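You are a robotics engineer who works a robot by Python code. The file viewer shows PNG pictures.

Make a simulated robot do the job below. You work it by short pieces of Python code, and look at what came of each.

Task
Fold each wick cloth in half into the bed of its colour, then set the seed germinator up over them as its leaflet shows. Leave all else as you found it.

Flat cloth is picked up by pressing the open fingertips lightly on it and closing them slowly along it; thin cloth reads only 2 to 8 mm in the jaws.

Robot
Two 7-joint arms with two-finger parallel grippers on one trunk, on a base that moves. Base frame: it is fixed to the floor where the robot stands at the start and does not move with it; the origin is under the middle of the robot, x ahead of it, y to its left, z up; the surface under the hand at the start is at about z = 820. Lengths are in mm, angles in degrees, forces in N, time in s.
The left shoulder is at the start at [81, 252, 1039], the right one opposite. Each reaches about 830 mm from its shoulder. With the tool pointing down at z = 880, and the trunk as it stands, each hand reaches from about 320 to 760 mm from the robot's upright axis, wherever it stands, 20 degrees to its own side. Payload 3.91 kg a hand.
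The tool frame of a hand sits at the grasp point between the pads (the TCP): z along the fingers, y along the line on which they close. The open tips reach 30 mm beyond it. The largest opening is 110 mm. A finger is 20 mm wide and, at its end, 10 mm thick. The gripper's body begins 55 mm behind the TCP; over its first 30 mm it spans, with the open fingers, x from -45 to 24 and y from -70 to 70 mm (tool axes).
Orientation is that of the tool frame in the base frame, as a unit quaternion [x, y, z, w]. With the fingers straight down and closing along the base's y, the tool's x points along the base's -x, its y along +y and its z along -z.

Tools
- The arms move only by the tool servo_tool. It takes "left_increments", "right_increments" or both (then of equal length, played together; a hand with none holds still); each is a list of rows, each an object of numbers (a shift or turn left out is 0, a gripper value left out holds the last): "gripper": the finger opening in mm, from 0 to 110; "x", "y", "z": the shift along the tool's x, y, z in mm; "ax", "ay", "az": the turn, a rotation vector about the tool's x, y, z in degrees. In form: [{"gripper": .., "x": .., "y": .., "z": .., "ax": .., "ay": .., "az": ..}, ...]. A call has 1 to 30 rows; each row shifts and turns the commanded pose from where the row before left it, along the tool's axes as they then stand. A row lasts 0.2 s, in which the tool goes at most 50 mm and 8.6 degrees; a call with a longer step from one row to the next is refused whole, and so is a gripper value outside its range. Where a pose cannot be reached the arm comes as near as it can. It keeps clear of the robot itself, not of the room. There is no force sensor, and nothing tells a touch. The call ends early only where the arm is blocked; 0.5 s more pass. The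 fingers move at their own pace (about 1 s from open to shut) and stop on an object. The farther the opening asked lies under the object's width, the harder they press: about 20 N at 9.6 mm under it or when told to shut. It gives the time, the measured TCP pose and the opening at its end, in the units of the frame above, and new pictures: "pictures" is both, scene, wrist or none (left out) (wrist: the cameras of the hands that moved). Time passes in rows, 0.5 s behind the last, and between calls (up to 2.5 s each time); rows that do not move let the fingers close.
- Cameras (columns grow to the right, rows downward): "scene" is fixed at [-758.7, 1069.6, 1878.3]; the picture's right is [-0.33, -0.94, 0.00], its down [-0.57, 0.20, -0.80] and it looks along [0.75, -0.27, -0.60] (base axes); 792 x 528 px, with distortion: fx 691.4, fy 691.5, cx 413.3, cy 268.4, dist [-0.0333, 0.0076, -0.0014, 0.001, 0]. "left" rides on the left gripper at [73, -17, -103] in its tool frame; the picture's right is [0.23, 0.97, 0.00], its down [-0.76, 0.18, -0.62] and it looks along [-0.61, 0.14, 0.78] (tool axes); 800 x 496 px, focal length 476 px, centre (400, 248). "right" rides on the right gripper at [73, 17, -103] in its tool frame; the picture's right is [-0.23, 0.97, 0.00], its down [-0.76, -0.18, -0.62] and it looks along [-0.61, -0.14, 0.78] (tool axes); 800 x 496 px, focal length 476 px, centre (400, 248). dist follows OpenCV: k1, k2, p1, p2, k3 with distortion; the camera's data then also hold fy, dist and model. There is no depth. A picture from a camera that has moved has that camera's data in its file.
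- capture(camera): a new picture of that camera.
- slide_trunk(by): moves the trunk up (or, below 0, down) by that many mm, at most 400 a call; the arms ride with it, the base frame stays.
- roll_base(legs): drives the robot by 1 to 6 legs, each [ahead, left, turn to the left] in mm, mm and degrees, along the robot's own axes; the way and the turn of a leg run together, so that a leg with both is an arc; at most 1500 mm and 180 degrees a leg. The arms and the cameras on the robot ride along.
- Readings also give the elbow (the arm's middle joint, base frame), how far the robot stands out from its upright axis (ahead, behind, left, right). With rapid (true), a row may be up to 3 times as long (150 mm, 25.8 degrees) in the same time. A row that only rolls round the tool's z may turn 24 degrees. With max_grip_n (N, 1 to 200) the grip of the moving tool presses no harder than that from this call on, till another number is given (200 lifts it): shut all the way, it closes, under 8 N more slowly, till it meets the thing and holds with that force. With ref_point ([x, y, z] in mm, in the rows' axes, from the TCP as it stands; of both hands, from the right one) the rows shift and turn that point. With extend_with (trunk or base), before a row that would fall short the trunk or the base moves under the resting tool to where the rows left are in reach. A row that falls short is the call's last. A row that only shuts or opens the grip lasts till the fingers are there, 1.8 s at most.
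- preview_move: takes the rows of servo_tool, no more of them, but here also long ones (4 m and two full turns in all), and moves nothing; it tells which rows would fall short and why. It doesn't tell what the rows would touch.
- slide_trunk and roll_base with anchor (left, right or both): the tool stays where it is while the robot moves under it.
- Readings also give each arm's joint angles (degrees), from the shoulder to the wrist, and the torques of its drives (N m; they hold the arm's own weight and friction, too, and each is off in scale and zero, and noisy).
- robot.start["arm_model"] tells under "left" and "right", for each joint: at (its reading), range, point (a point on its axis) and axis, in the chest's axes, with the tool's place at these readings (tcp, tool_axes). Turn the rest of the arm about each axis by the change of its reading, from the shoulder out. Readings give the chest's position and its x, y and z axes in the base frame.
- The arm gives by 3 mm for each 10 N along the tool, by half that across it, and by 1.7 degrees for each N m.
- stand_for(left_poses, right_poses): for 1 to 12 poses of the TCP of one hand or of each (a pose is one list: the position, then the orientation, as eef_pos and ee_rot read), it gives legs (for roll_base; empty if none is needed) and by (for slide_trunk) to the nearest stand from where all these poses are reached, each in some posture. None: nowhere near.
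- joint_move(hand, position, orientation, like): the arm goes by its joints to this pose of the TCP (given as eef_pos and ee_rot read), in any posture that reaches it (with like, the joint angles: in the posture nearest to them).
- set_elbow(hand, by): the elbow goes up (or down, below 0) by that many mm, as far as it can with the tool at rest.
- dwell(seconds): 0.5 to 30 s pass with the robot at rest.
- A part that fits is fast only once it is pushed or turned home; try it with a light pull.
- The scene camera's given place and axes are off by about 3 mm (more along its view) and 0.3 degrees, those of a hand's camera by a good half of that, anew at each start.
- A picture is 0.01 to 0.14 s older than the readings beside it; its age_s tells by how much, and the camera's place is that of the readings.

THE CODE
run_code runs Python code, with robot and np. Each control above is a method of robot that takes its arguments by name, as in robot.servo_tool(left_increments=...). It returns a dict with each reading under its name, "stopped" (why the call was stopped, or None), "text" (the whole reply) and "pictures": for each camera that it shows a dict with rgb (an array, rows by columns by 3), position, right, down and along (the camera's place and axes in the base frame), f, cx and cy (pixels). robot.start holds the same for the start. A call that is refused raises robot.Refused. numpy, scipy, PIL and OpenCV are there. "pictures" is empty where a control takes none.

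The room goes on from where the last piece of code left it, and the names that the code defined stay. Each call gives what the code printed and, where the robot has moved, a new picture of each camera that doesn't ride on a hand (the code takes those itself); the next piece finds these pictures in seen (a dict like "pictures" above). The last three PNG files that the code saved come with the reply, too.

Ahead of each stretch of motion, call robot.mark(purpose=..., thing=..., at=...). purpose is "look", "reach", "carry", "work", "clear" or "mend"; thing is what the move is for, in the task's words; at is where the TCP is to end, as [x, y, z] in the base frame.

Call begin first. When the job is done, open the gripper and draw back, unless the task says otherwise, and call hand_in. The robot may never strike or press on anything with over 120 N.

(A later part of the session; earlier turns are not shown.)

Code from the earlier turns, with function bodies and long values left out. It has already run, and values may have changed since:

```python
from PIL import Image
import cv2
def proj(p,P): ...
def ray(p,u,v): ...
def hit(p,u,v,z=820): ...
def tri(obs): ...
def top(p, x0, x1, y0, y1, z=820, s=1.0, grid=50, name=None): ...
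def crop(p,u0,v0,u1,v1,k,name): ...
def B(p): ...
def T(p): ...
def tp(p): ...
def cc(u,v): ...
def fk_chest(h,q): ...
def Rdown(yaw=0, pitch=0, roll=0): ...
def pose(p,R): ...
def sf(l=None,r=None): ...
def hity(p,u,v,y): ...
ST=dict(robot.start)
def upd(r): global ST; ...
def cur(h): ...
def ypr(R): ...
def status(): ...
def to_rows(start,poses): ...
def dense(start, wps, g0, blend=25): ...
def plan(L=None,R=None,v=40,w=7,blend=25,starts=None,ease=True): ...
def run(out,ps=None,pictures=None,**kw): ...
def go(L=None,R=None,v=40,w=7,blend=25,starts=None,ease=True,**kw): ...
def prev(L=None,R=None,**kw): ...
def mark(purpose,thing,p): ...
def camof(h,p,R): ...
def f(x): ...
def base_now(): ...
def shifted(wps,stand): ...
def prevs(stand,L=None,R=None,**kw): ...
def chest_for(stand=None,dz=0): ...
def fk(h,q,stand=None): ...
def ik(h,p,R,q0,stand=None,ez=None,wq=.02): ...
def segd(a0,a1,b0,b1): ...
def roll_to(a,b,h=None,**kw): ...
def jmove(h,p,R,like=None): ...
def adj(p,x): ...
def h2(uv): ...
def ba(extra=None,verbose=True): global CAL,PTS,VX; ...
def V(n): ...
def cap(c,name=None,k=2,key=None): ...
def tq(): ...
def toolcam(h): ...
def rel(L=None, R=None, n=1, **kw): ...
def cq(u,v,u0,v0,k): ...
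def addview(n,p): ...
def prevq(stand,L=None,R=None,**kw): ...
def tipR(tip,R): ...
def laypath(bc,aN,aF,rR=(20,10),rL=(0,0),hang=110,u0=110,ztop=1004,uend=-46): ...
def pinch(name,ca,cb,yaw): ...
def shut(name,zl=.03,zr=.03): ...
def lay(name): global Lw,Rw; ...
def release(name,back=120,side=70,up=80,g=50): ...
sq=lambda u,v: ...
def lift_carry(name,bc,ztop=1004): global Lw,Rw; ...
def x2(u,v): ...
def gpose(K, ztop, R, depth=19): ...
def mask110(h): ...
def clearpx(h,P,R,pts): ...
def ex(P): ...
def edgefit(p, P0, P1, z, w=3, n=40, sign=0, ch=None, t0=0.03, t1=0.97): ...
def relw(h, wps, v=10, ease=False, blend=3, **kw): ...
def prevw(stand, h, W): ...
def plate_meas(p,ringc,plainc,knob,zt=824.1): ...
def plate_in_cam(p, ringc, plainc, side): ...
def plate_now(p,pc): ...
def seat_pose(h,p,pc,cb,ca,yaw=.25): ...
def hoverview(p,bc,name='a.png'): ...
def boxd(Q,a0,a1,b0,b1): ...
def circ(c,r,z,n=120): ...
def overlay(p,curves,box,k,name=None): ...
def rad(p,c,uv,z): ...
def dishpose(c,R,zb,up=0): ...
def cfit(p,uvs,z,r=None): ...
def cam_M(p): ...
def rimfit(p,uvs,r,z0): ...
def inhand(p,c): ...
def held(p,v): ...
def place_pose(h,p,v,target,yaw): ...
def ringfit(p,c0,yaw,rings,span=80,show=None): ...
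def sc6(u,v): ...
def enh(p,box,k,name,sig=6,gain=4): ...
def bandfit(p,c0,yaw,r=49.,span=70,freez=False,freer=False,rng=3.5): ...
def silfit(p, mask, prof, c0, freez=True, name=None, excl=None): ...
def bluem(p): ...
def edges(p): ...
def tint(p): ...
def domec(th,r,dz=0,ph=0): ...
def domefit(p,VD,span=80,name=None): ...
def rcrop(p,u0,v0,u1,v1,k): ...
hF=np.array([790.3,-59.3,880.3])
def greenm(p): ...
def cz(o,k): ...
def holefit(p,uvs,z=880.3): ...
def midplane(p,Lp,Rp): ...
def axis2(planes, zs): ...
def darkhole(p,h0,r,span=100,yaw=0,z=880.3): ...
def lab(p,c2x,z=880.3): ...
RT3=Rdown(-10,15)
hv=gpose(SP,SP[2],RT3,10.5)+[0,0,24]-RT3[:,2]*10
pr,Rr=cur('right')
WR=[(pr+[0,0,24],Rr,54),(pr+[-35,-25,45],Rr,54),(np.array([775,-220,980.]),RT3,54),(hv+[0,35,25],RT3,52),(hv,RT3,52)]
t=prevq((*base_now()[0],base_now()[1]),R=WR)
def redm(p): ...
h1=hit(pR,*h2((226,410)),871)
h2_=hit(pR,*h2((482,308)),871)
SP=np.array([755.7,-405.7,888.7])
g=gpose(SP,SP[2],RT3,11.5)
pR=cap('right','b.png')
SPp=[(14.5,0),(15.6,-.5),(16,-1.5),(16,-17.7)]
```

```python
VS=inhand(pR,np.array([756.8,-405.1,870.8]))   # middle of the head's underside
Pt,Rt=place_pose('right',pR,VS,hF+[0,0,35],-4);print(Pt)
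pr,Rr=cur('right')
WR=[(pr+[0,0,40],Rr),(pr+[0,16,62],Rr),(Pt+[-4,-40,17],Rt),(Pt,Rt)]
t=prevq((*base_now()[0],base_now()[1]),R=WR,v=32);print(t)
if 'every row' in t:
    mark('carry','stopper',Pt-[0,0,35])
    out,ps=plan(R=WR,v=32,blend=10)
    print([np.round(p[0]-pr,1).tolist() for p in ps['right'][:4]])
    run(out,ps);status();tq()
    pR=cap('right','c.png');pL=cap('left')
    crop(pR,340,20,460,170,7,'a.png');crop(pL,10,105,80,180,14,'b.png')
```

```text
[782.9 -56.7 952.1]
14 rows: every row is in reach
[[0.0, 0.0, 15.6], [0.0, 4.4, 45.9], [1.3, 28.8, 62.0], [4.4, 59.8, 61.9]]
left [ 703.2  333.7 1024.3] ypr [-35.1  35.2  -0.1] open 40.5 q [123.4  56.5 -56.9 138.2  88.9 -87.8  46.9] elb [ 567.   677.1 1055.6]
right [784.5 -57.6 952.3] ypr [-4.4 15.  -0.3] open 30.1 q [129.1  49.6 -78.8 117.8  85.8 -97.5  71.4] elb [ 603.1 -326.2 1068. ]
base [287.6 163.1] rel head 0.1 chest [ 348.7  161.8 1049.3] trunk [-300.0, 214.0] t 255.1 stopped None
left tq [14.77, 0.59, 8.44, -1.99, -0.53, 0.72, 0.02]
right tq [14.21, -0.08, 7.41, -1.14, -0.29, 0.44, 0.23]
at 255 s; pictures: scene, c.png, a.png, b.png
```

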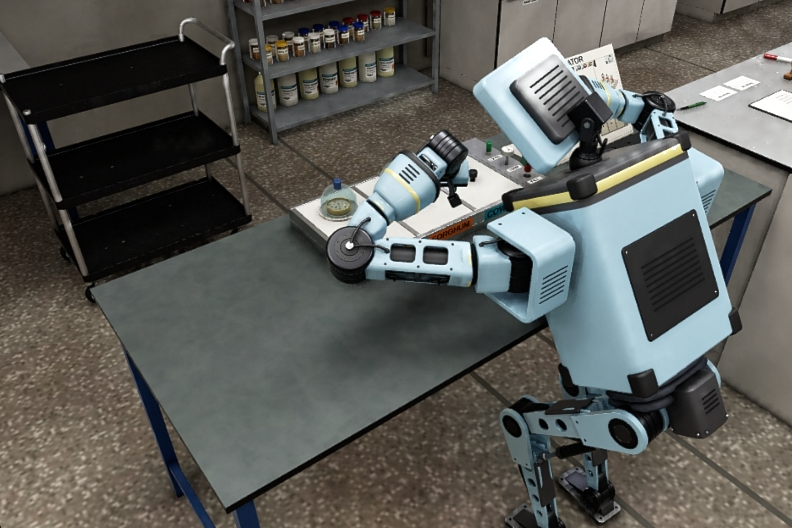

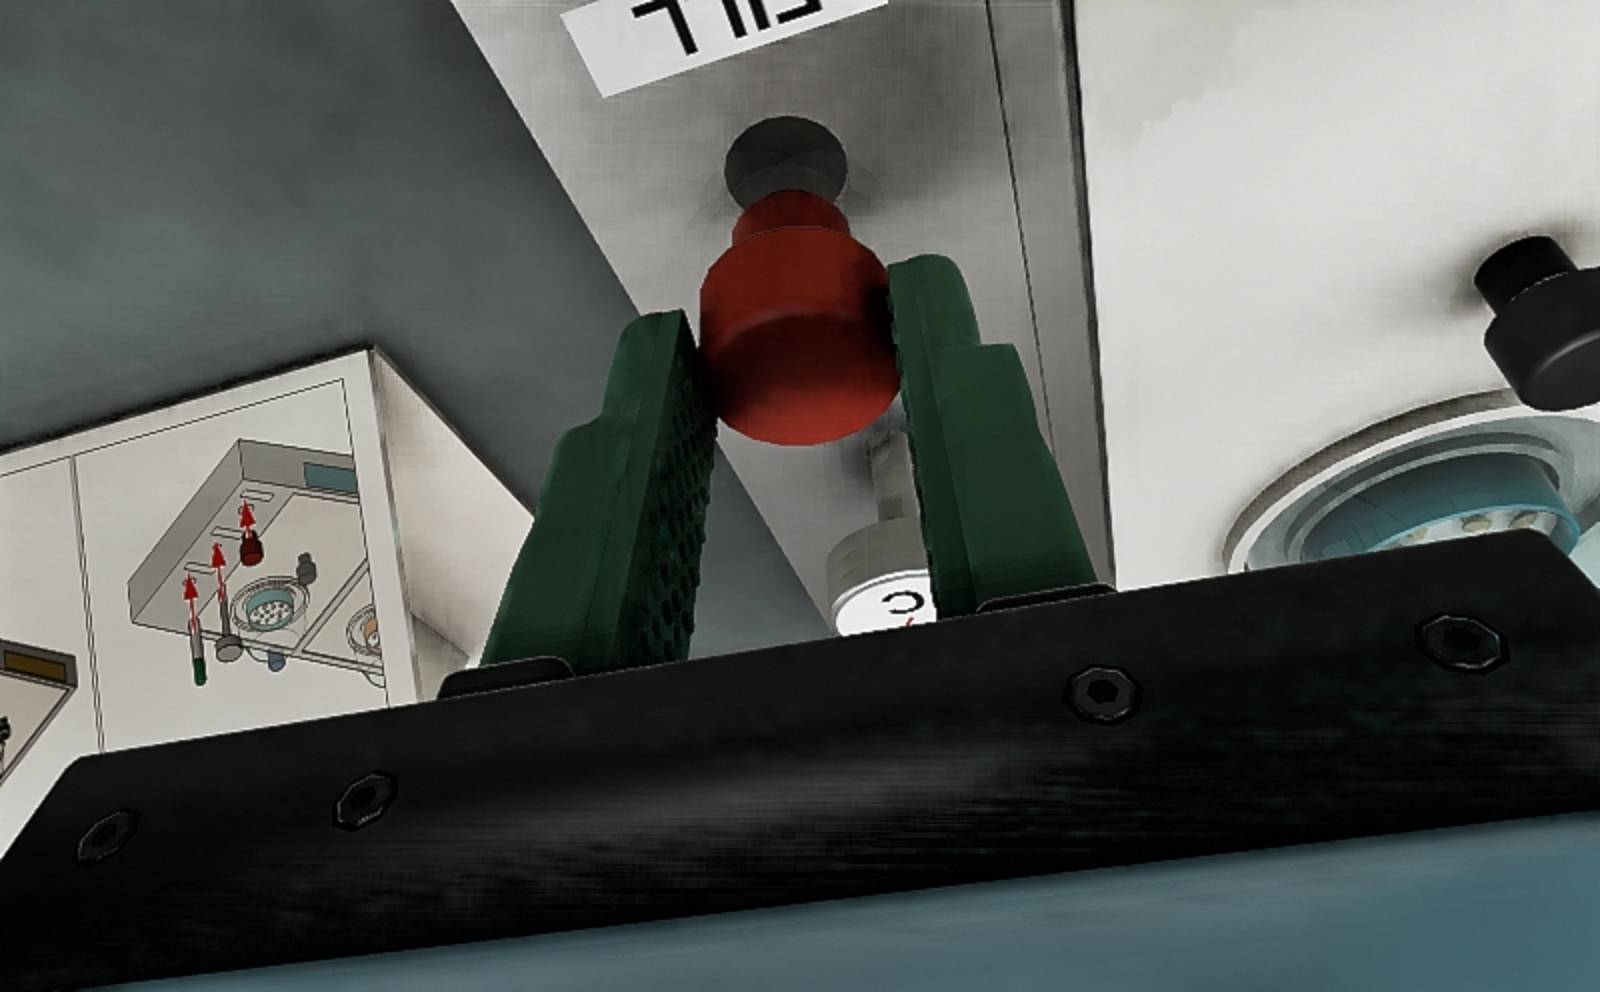

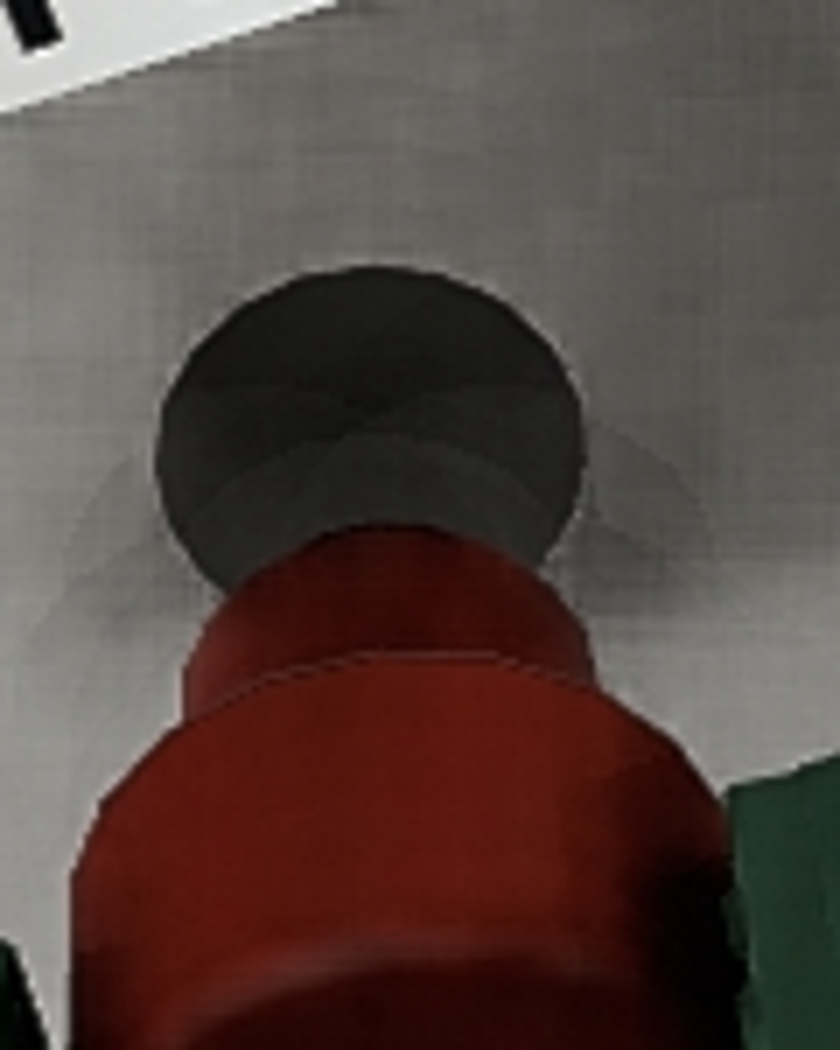

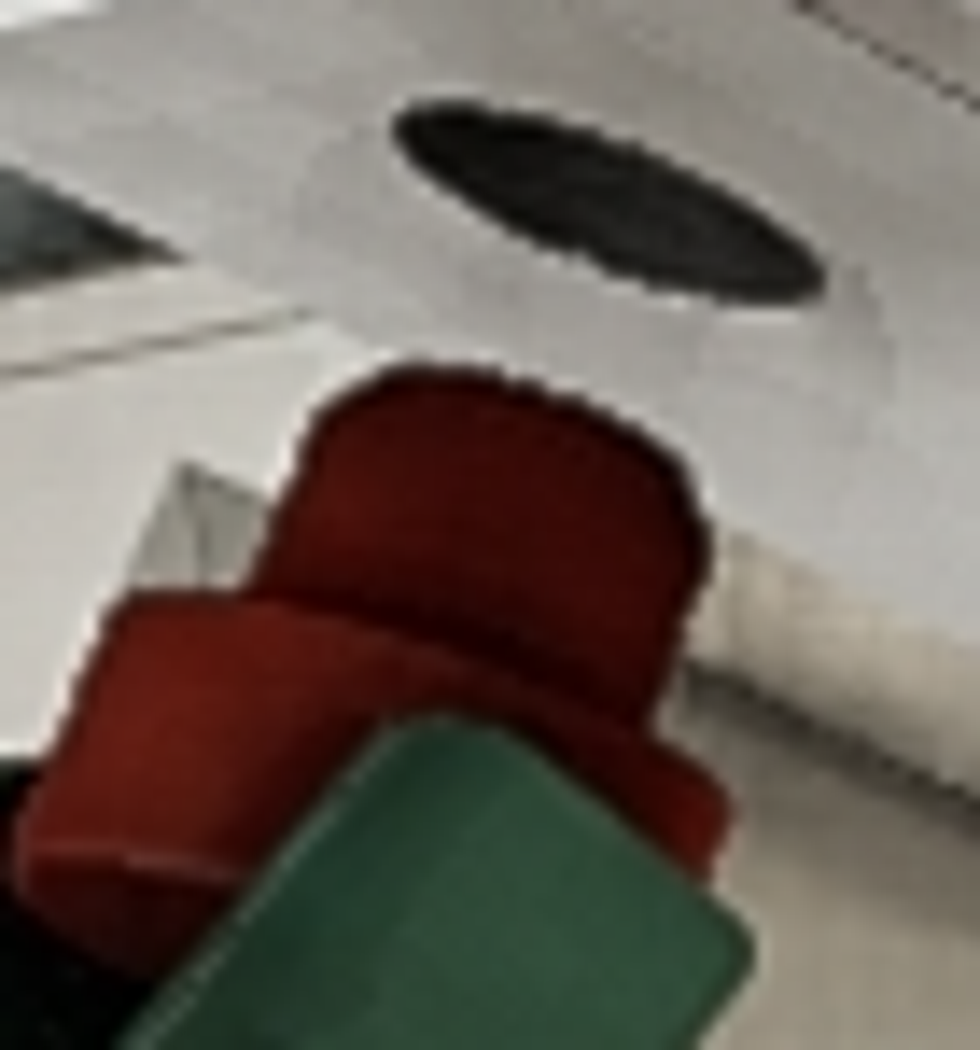

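```python
cR=cz((340,20),7);cL=cz((10,105),14)
HR=holefit(pR,[cR(*x) for x in [(228,595),(170,530),(154,460),(185,365),(270,290),(375,265),(490,295),(565,370),(585,460),(570,520),(540,565)]]);print('hole R',HR)
HL=hit(pL,*cL(609,203),880.3);print('hole L',HL)
oR=pR['position']-[HR[0],HR[1],880.3];oL=pL['position']-HL
def vplane(p,e1,e2):
    d1,d2=ray(p,*e1),ray(p,*e2);d=d1[:2]/np.linalg.norm(d1[:2])+d2[:2]/np.linalg.norm(d2[:2]);n=np.array([-d[1],d[0],0]);return n/np.linalg.norm(n)
nR=vplane(pR,cR(183,700),cR(594,670))
for e1,e2 in (((300,440),(712,555)),((250,580),(655,715)),((110,605),(733,815))):
    nL=vplane(pL,cL(*e1),cL(*e2));A0=axis2([(nR,oR),(nL,oL)],[20])[0];print('axis',A0)
print('model',held(pR,VS)-[HR[0],HR[1],880.3])
d=ray(pL,*cL(530,425));print('end z from left',oL[2]+d[2]*np.linalg.norm(oL[:2]-A0[:2])/np.linalg.norm(d[:2]))
```

```text
hole R [790.2 -60.   11.5]
hole L [791.4 -63.2 880.3]
axis [ 0.9 -0.2 20. ]
axis [ 1.1 -0.2 20. ]
axis [ 1.  -0.2 20. ]
model [ 0.4  0.3 36.3]
end z from left 15.400884567435838
at 255 s; pictures: none, as the robot has not moved
```

```python
t0=ST['right_joint torques'][0]
relw('right',[((-.7,0,-8),0),((-.7,0,-21),0)],v=7.2,blend=1);tq()
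if abs(ST['right_joint torques'][0]-t0)<1.0:
    mark('work','stopper',cur('right')[0]+[0,0,-15])
    P,Rr=cur('right')
    run({'right_increments':to_rows(cur('right'),[(P+[0,0,z],Rr,None) for z in (-5,-10,-13.5,-16,-18.5,-20)])});status();tq();print(cur('right')[0]-P)
pR=cap('right','a.png');pL=cap('left')
crop(pL,10,105,80,180,14,'b.png')
```

```text
left tq [15.41, 0.14, 8.24, -1.97, -0.54, 0.64, 0.03]
right tq [14.01, 0.67, 7.27, -0.74, -0.34, 0.42, 0.18]
left [ 702.2  335.  1022.1] ypr [-35.1  35.2  -0.1] open 40.5 q [123.4  56.5 -56.9 138.2  89.  -87.9  46.9] elb [ 568.9  675.3 1053.9]
right [782.1 -58.  917.2] ypr [-4.4 15.7 -0.1] open 30.1 q [126.2  50.6 -81.6 119.8  81.5 -93.8  72.5] elb [ 600.6 -329.4 1053.2]
base [287.6 163.1] rel head 0.1 chest [ 348.2  161.2 1049.9] trunk [-300.0, 214.0] t 257.8 stopped None
left tq [16.05, -0.13, 8.74, -2.19, -0.42, 0.52, 0.05]
right tq [9.38, 0.32, 3.5, -0.28, 0.51, 0.46, 0.3]
[ -1.9   0.5 -15.4]
at 258 s; pictures: scene, a.png, b.png
```

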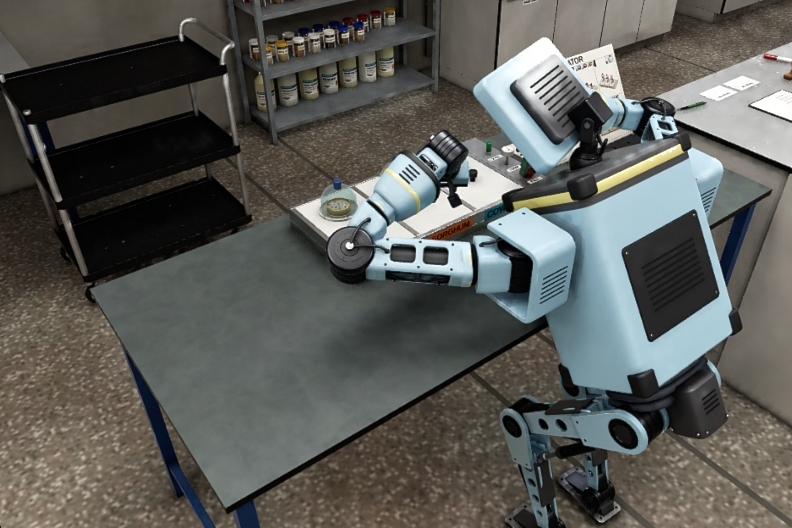

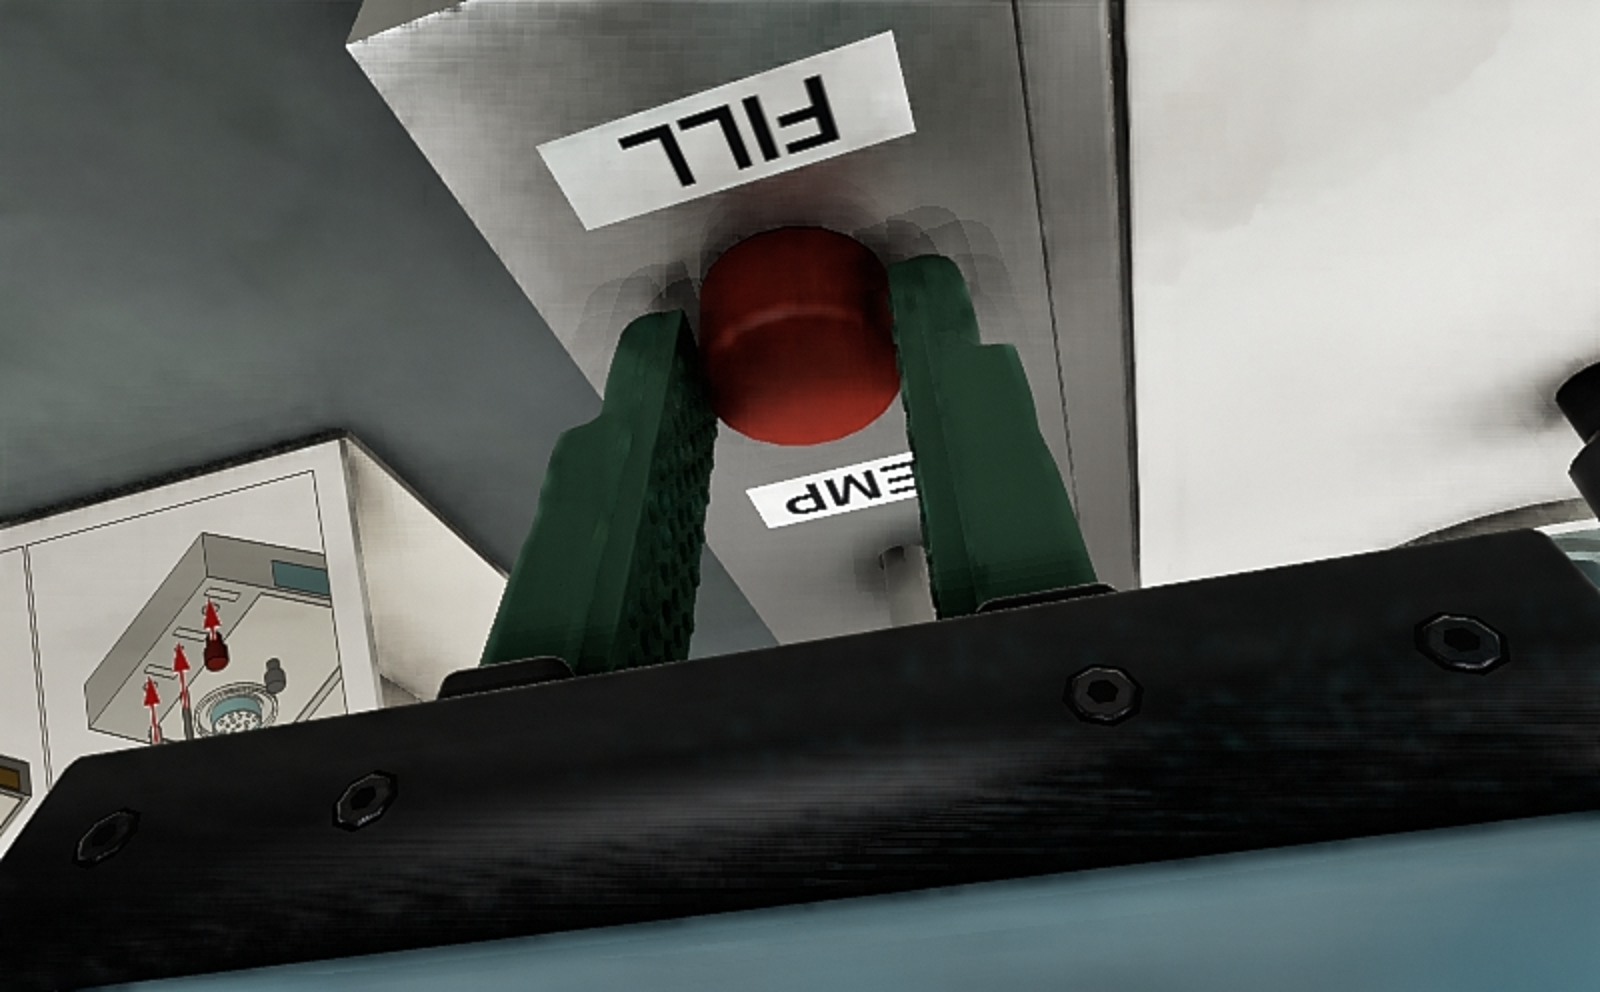

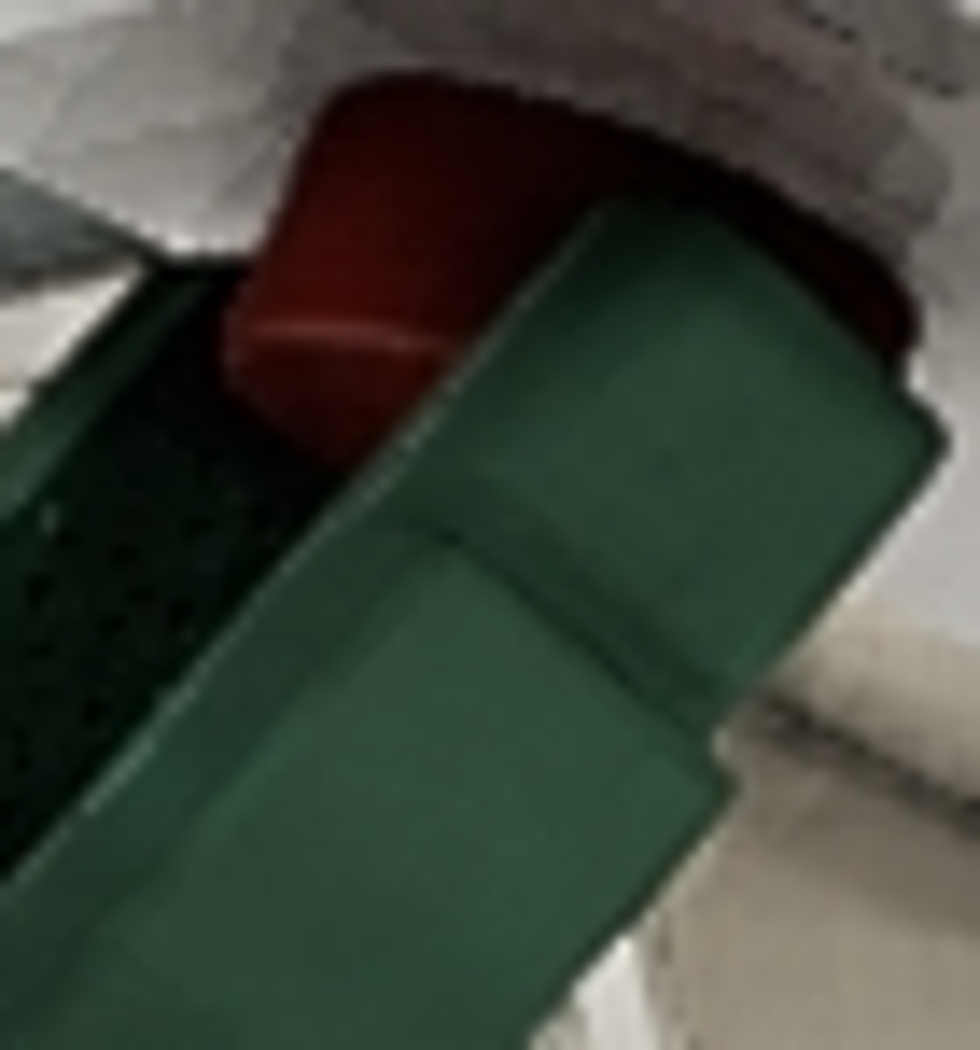

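```python
pr,Rr=cur('right')
END=(np.array([670,-170,1010.]),Rdown(10,22))
mark('clear','stopper',END[0])
run({'right_increments':to_rows(cur('right'),[(pr+[0,0,4.5],Rr,18),(pr+[0,0,4.5],Rr,52)])})
pR=cap('right','b.png');print(ST['right_opening'])
pr,Rr=cur('right')
WR=[(pr+[-2,0,28],Rr,52),(pr+[-45,-30,70],Rdown(0,17),62),END+(70,)]
t=prevq((*base_now()[0],base_now()[1]),R=WR);print(t)
if ST['right_opening']>45 and 'every row' in t:
    go(R=WR,v=34);status()
    pL=cap('left','c.png');pR=cap('right','a.png')
```

```text
52.1
7 rows: every row is in reach
left [ 703.5  334.3 1024. ] ypr [-35.1  35.2  -0.1] open 40.5 q [123.5  56.5 -56.8 138.2  89.  -87.9  46.9] elb [ 567.4  679.5 1054.4]
right [ 669.6 -171.8 1008.6] ypr [ 9.7 22.2 -0.1] open 69.1 q [132.6  82.  -65.6 137.4  99.3 -96.1  46.9] elb [ 435.1 -418.8 1064.1]
base [287.6 163.1] rel head 0.1 chest [ 349.2  161.  1050.2] trunk [-300.0, 214.0] t 260.5 stopped None
at 260 s; pictures: scene, b.png, c.png, a.png
```

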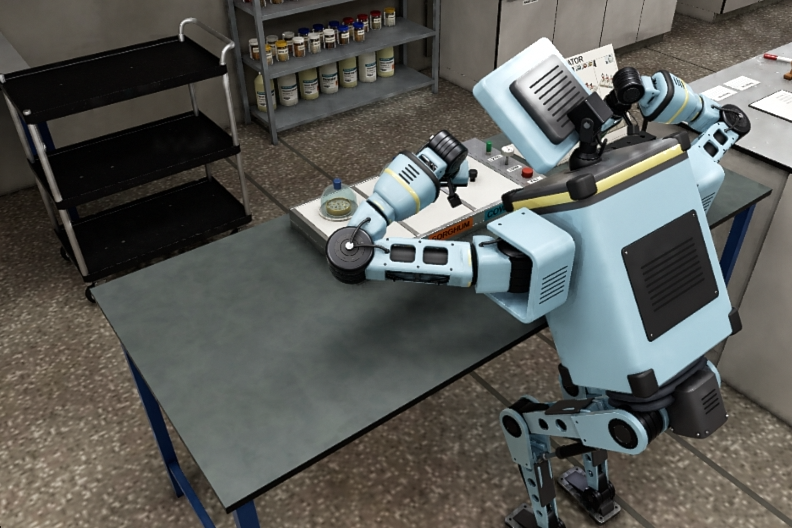

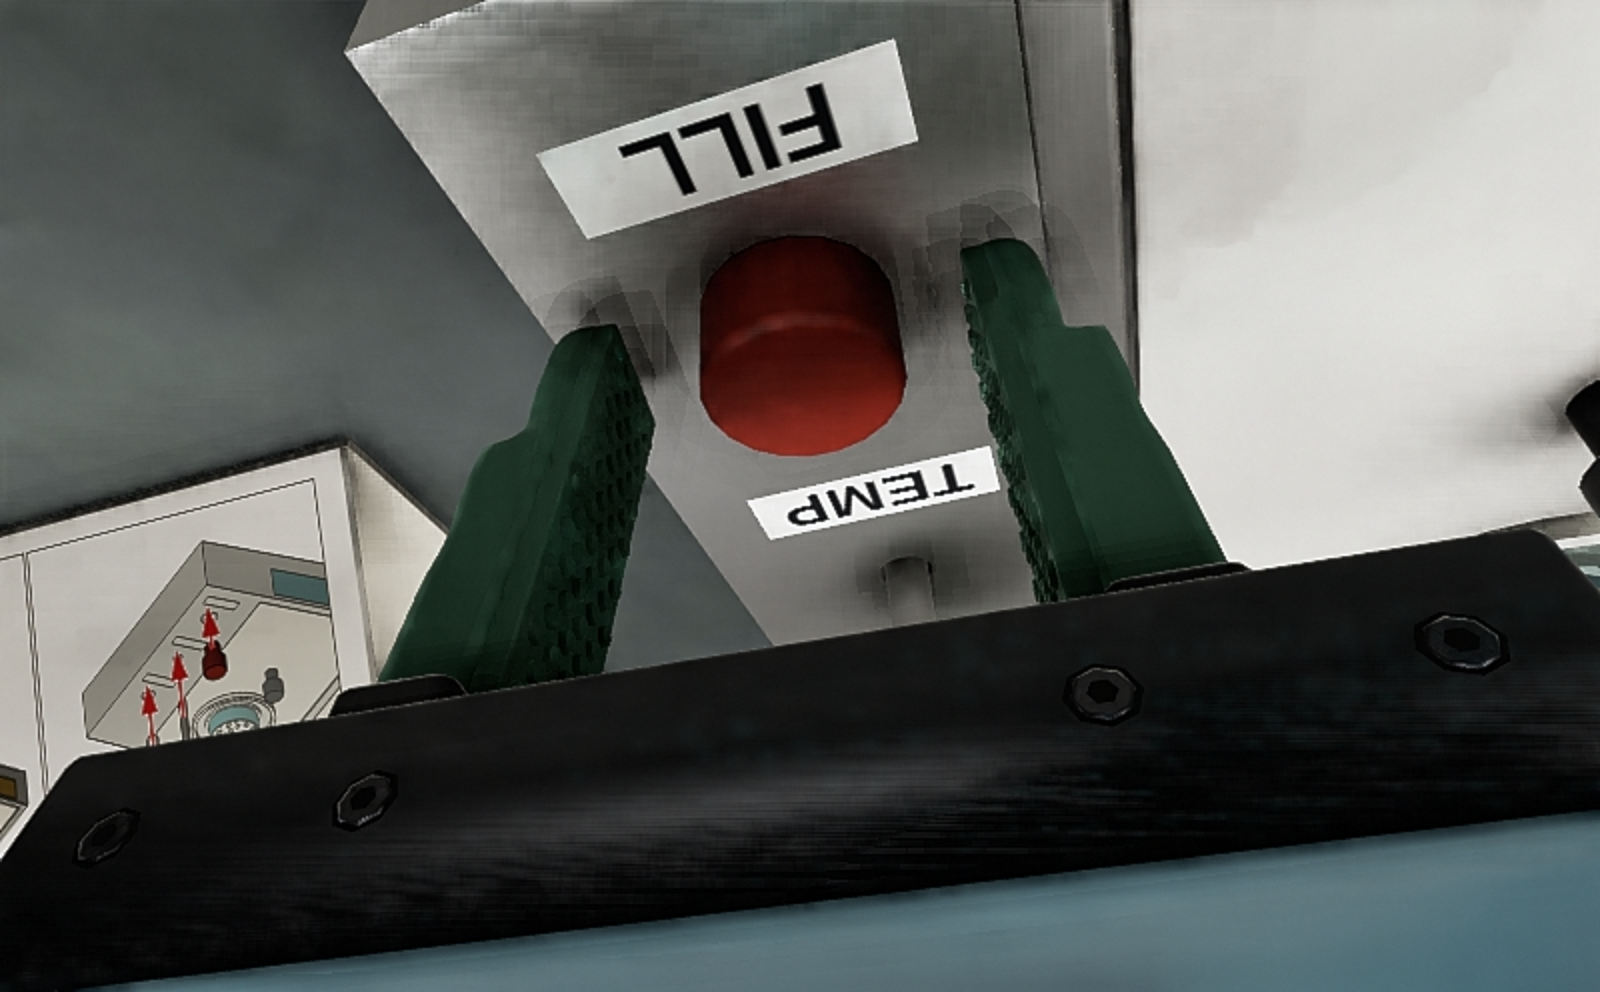

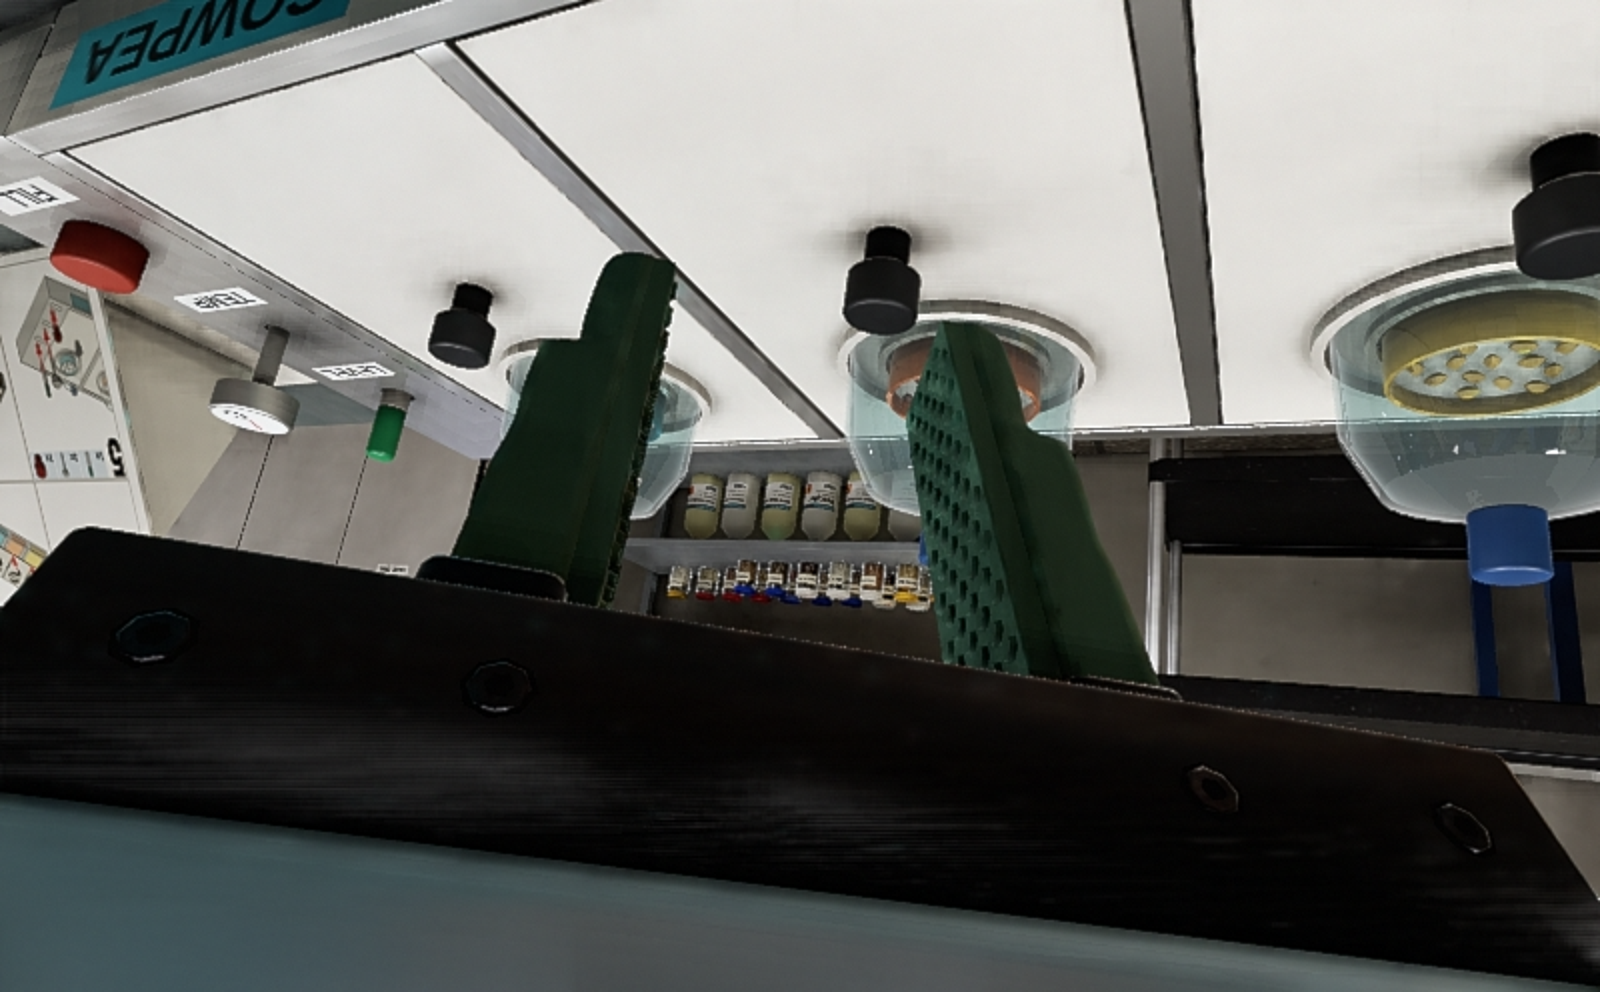

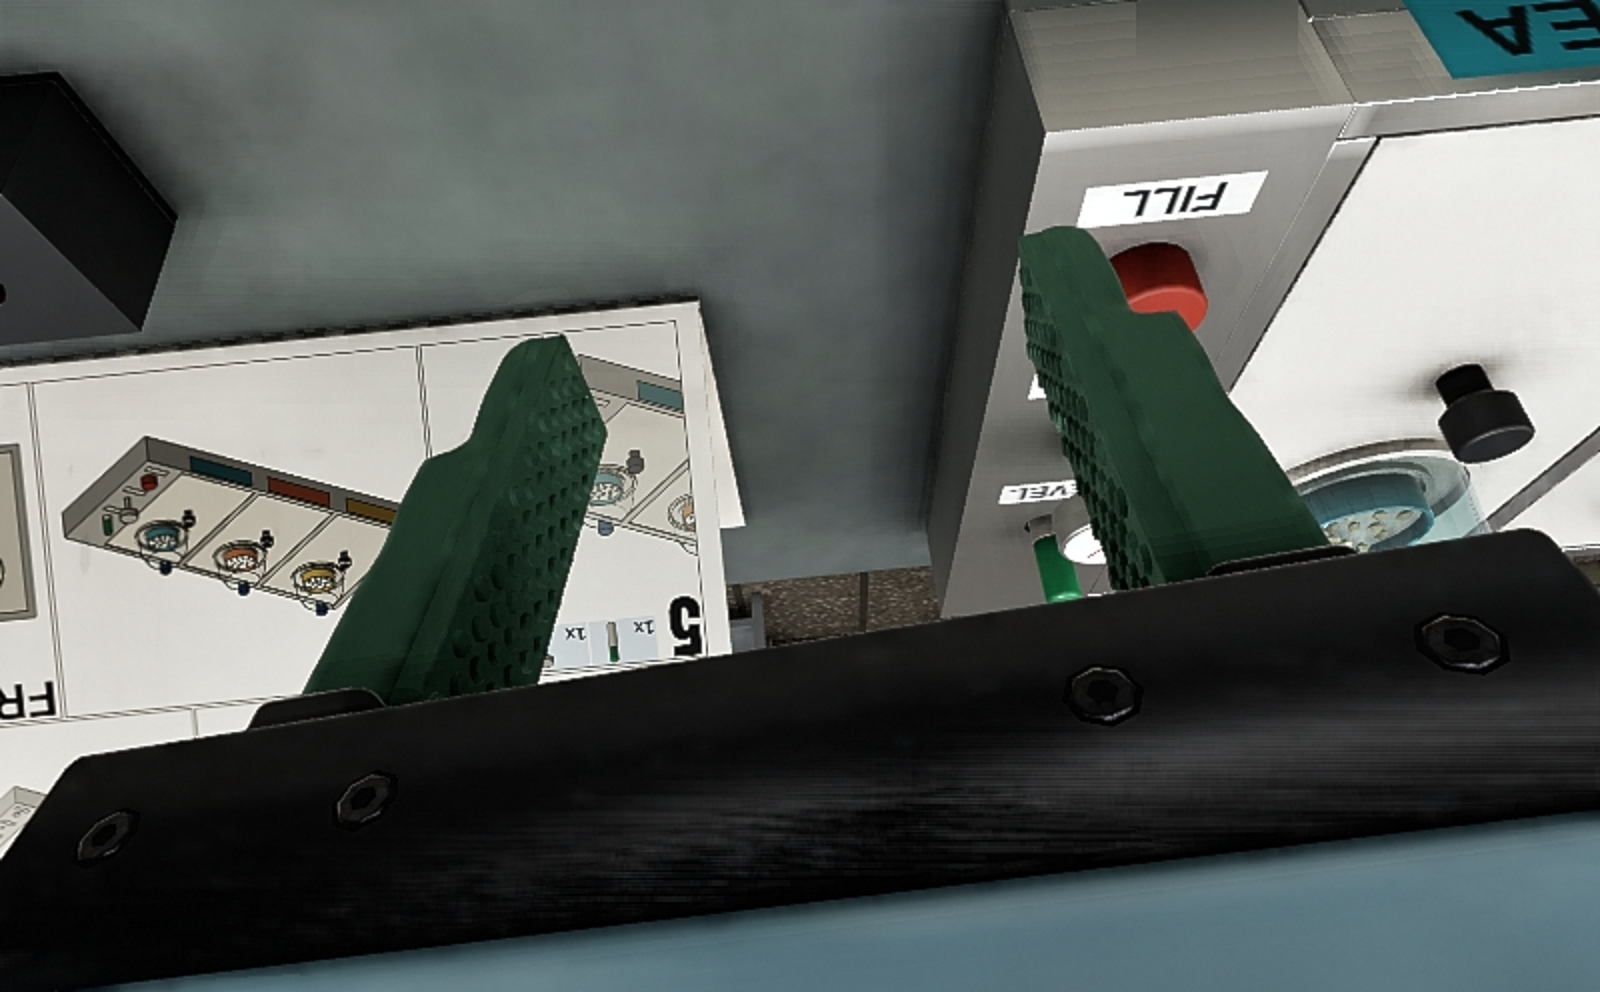

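```python
s0=robot.start['pictures']['scene']['rgb'];s1=robot.capture(camera='scene')['pictures']['scene']['rgb']
Image.fromarray(np.vstack([s0,s1])).resize((1188,1584),Image.BICUBIC).save('a.png')
im=Image.fromarray(pL['rgb'][:320]).rotate(180).resize((1600,640),Image.BICUBIC);im.save('b.png')
print('rack corner now',hit(pR,*h2((141,330)),871),' before (783.4,-370.2)')
```

```text
rack corner now [ 785.1 -368.1  871. ]  before (783.4,-370.2)
at 260 s; pictures: a.png, b.png
```

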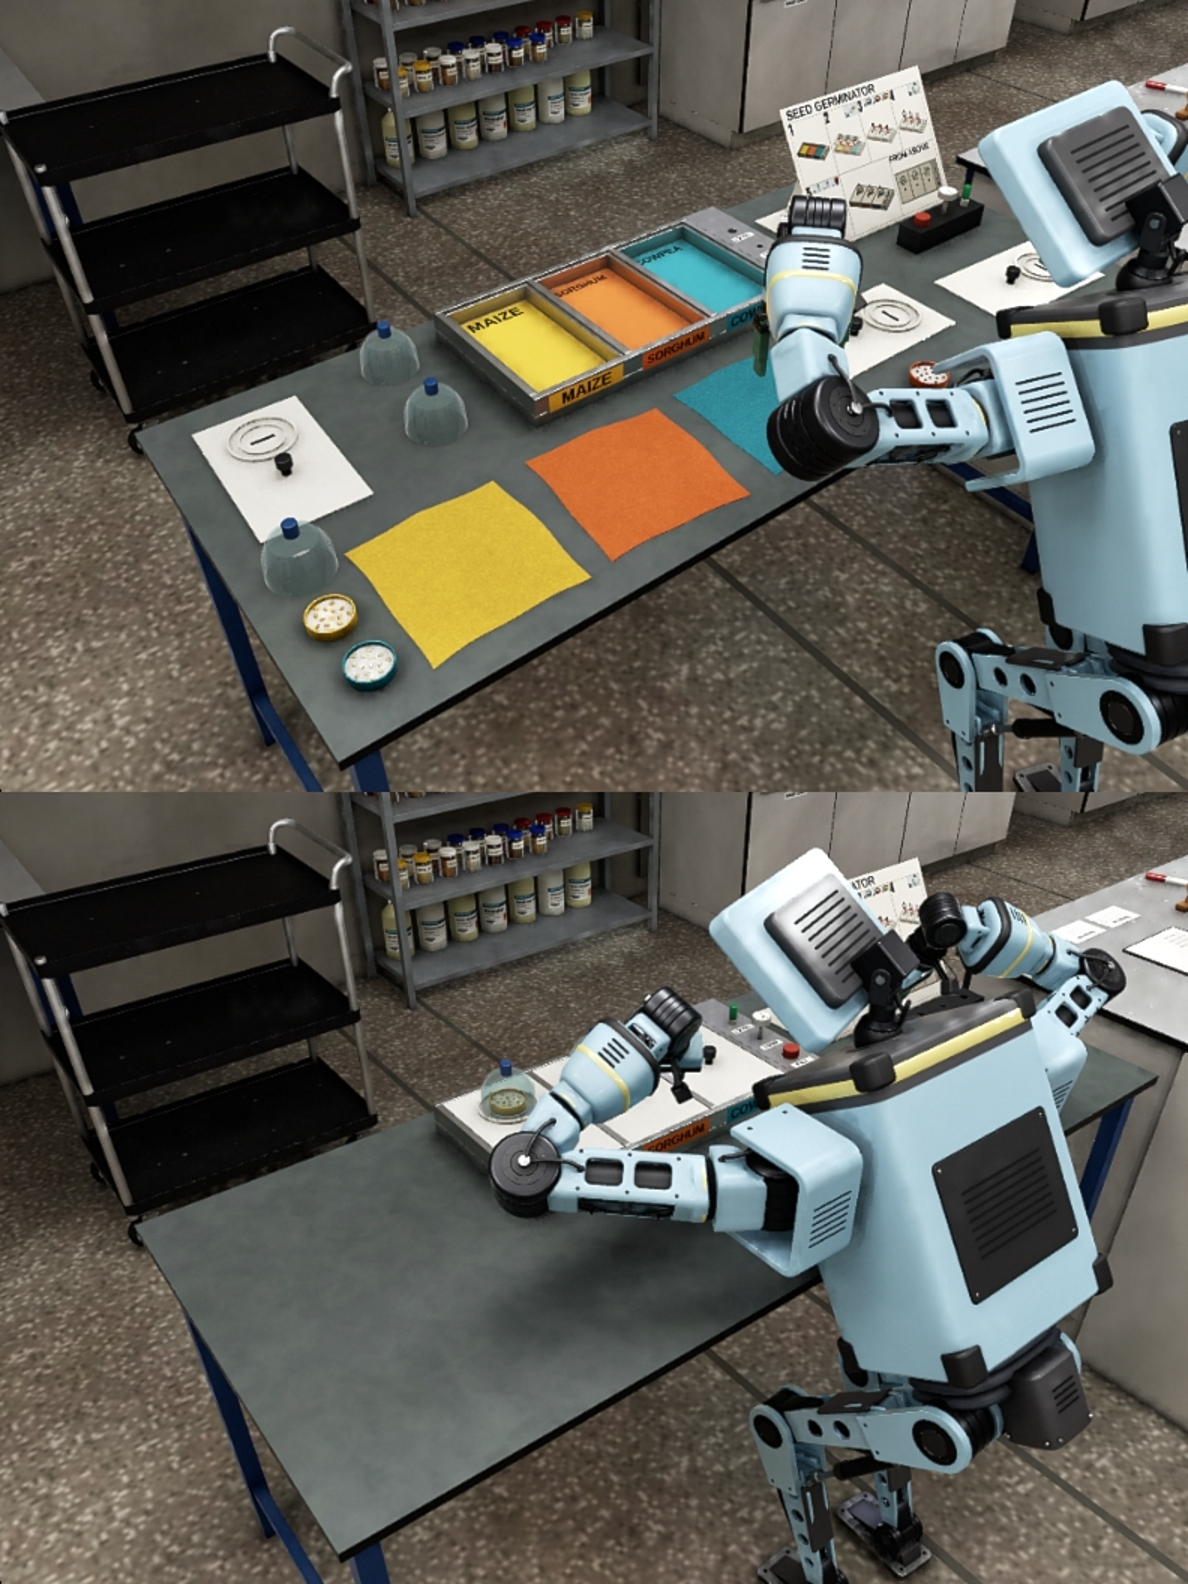

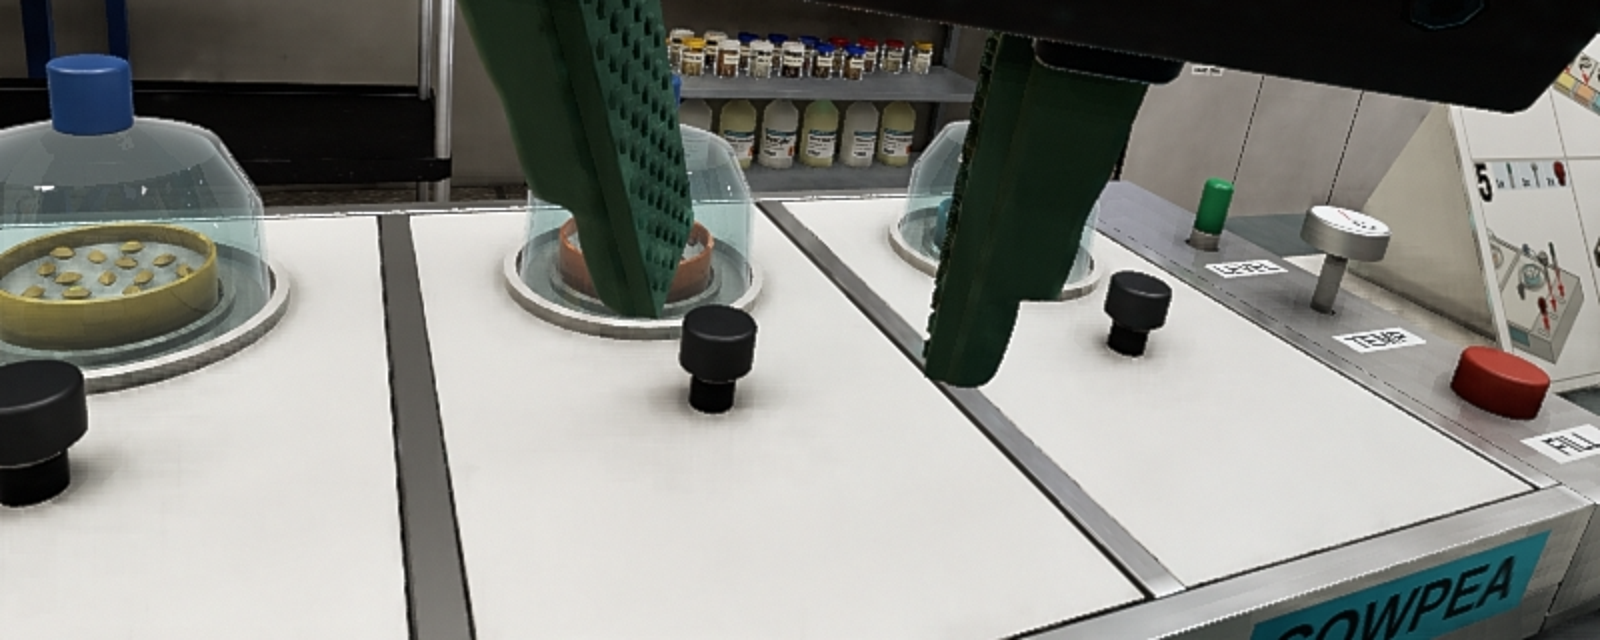

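Request:
hand_in()

```text
Handed in.
```

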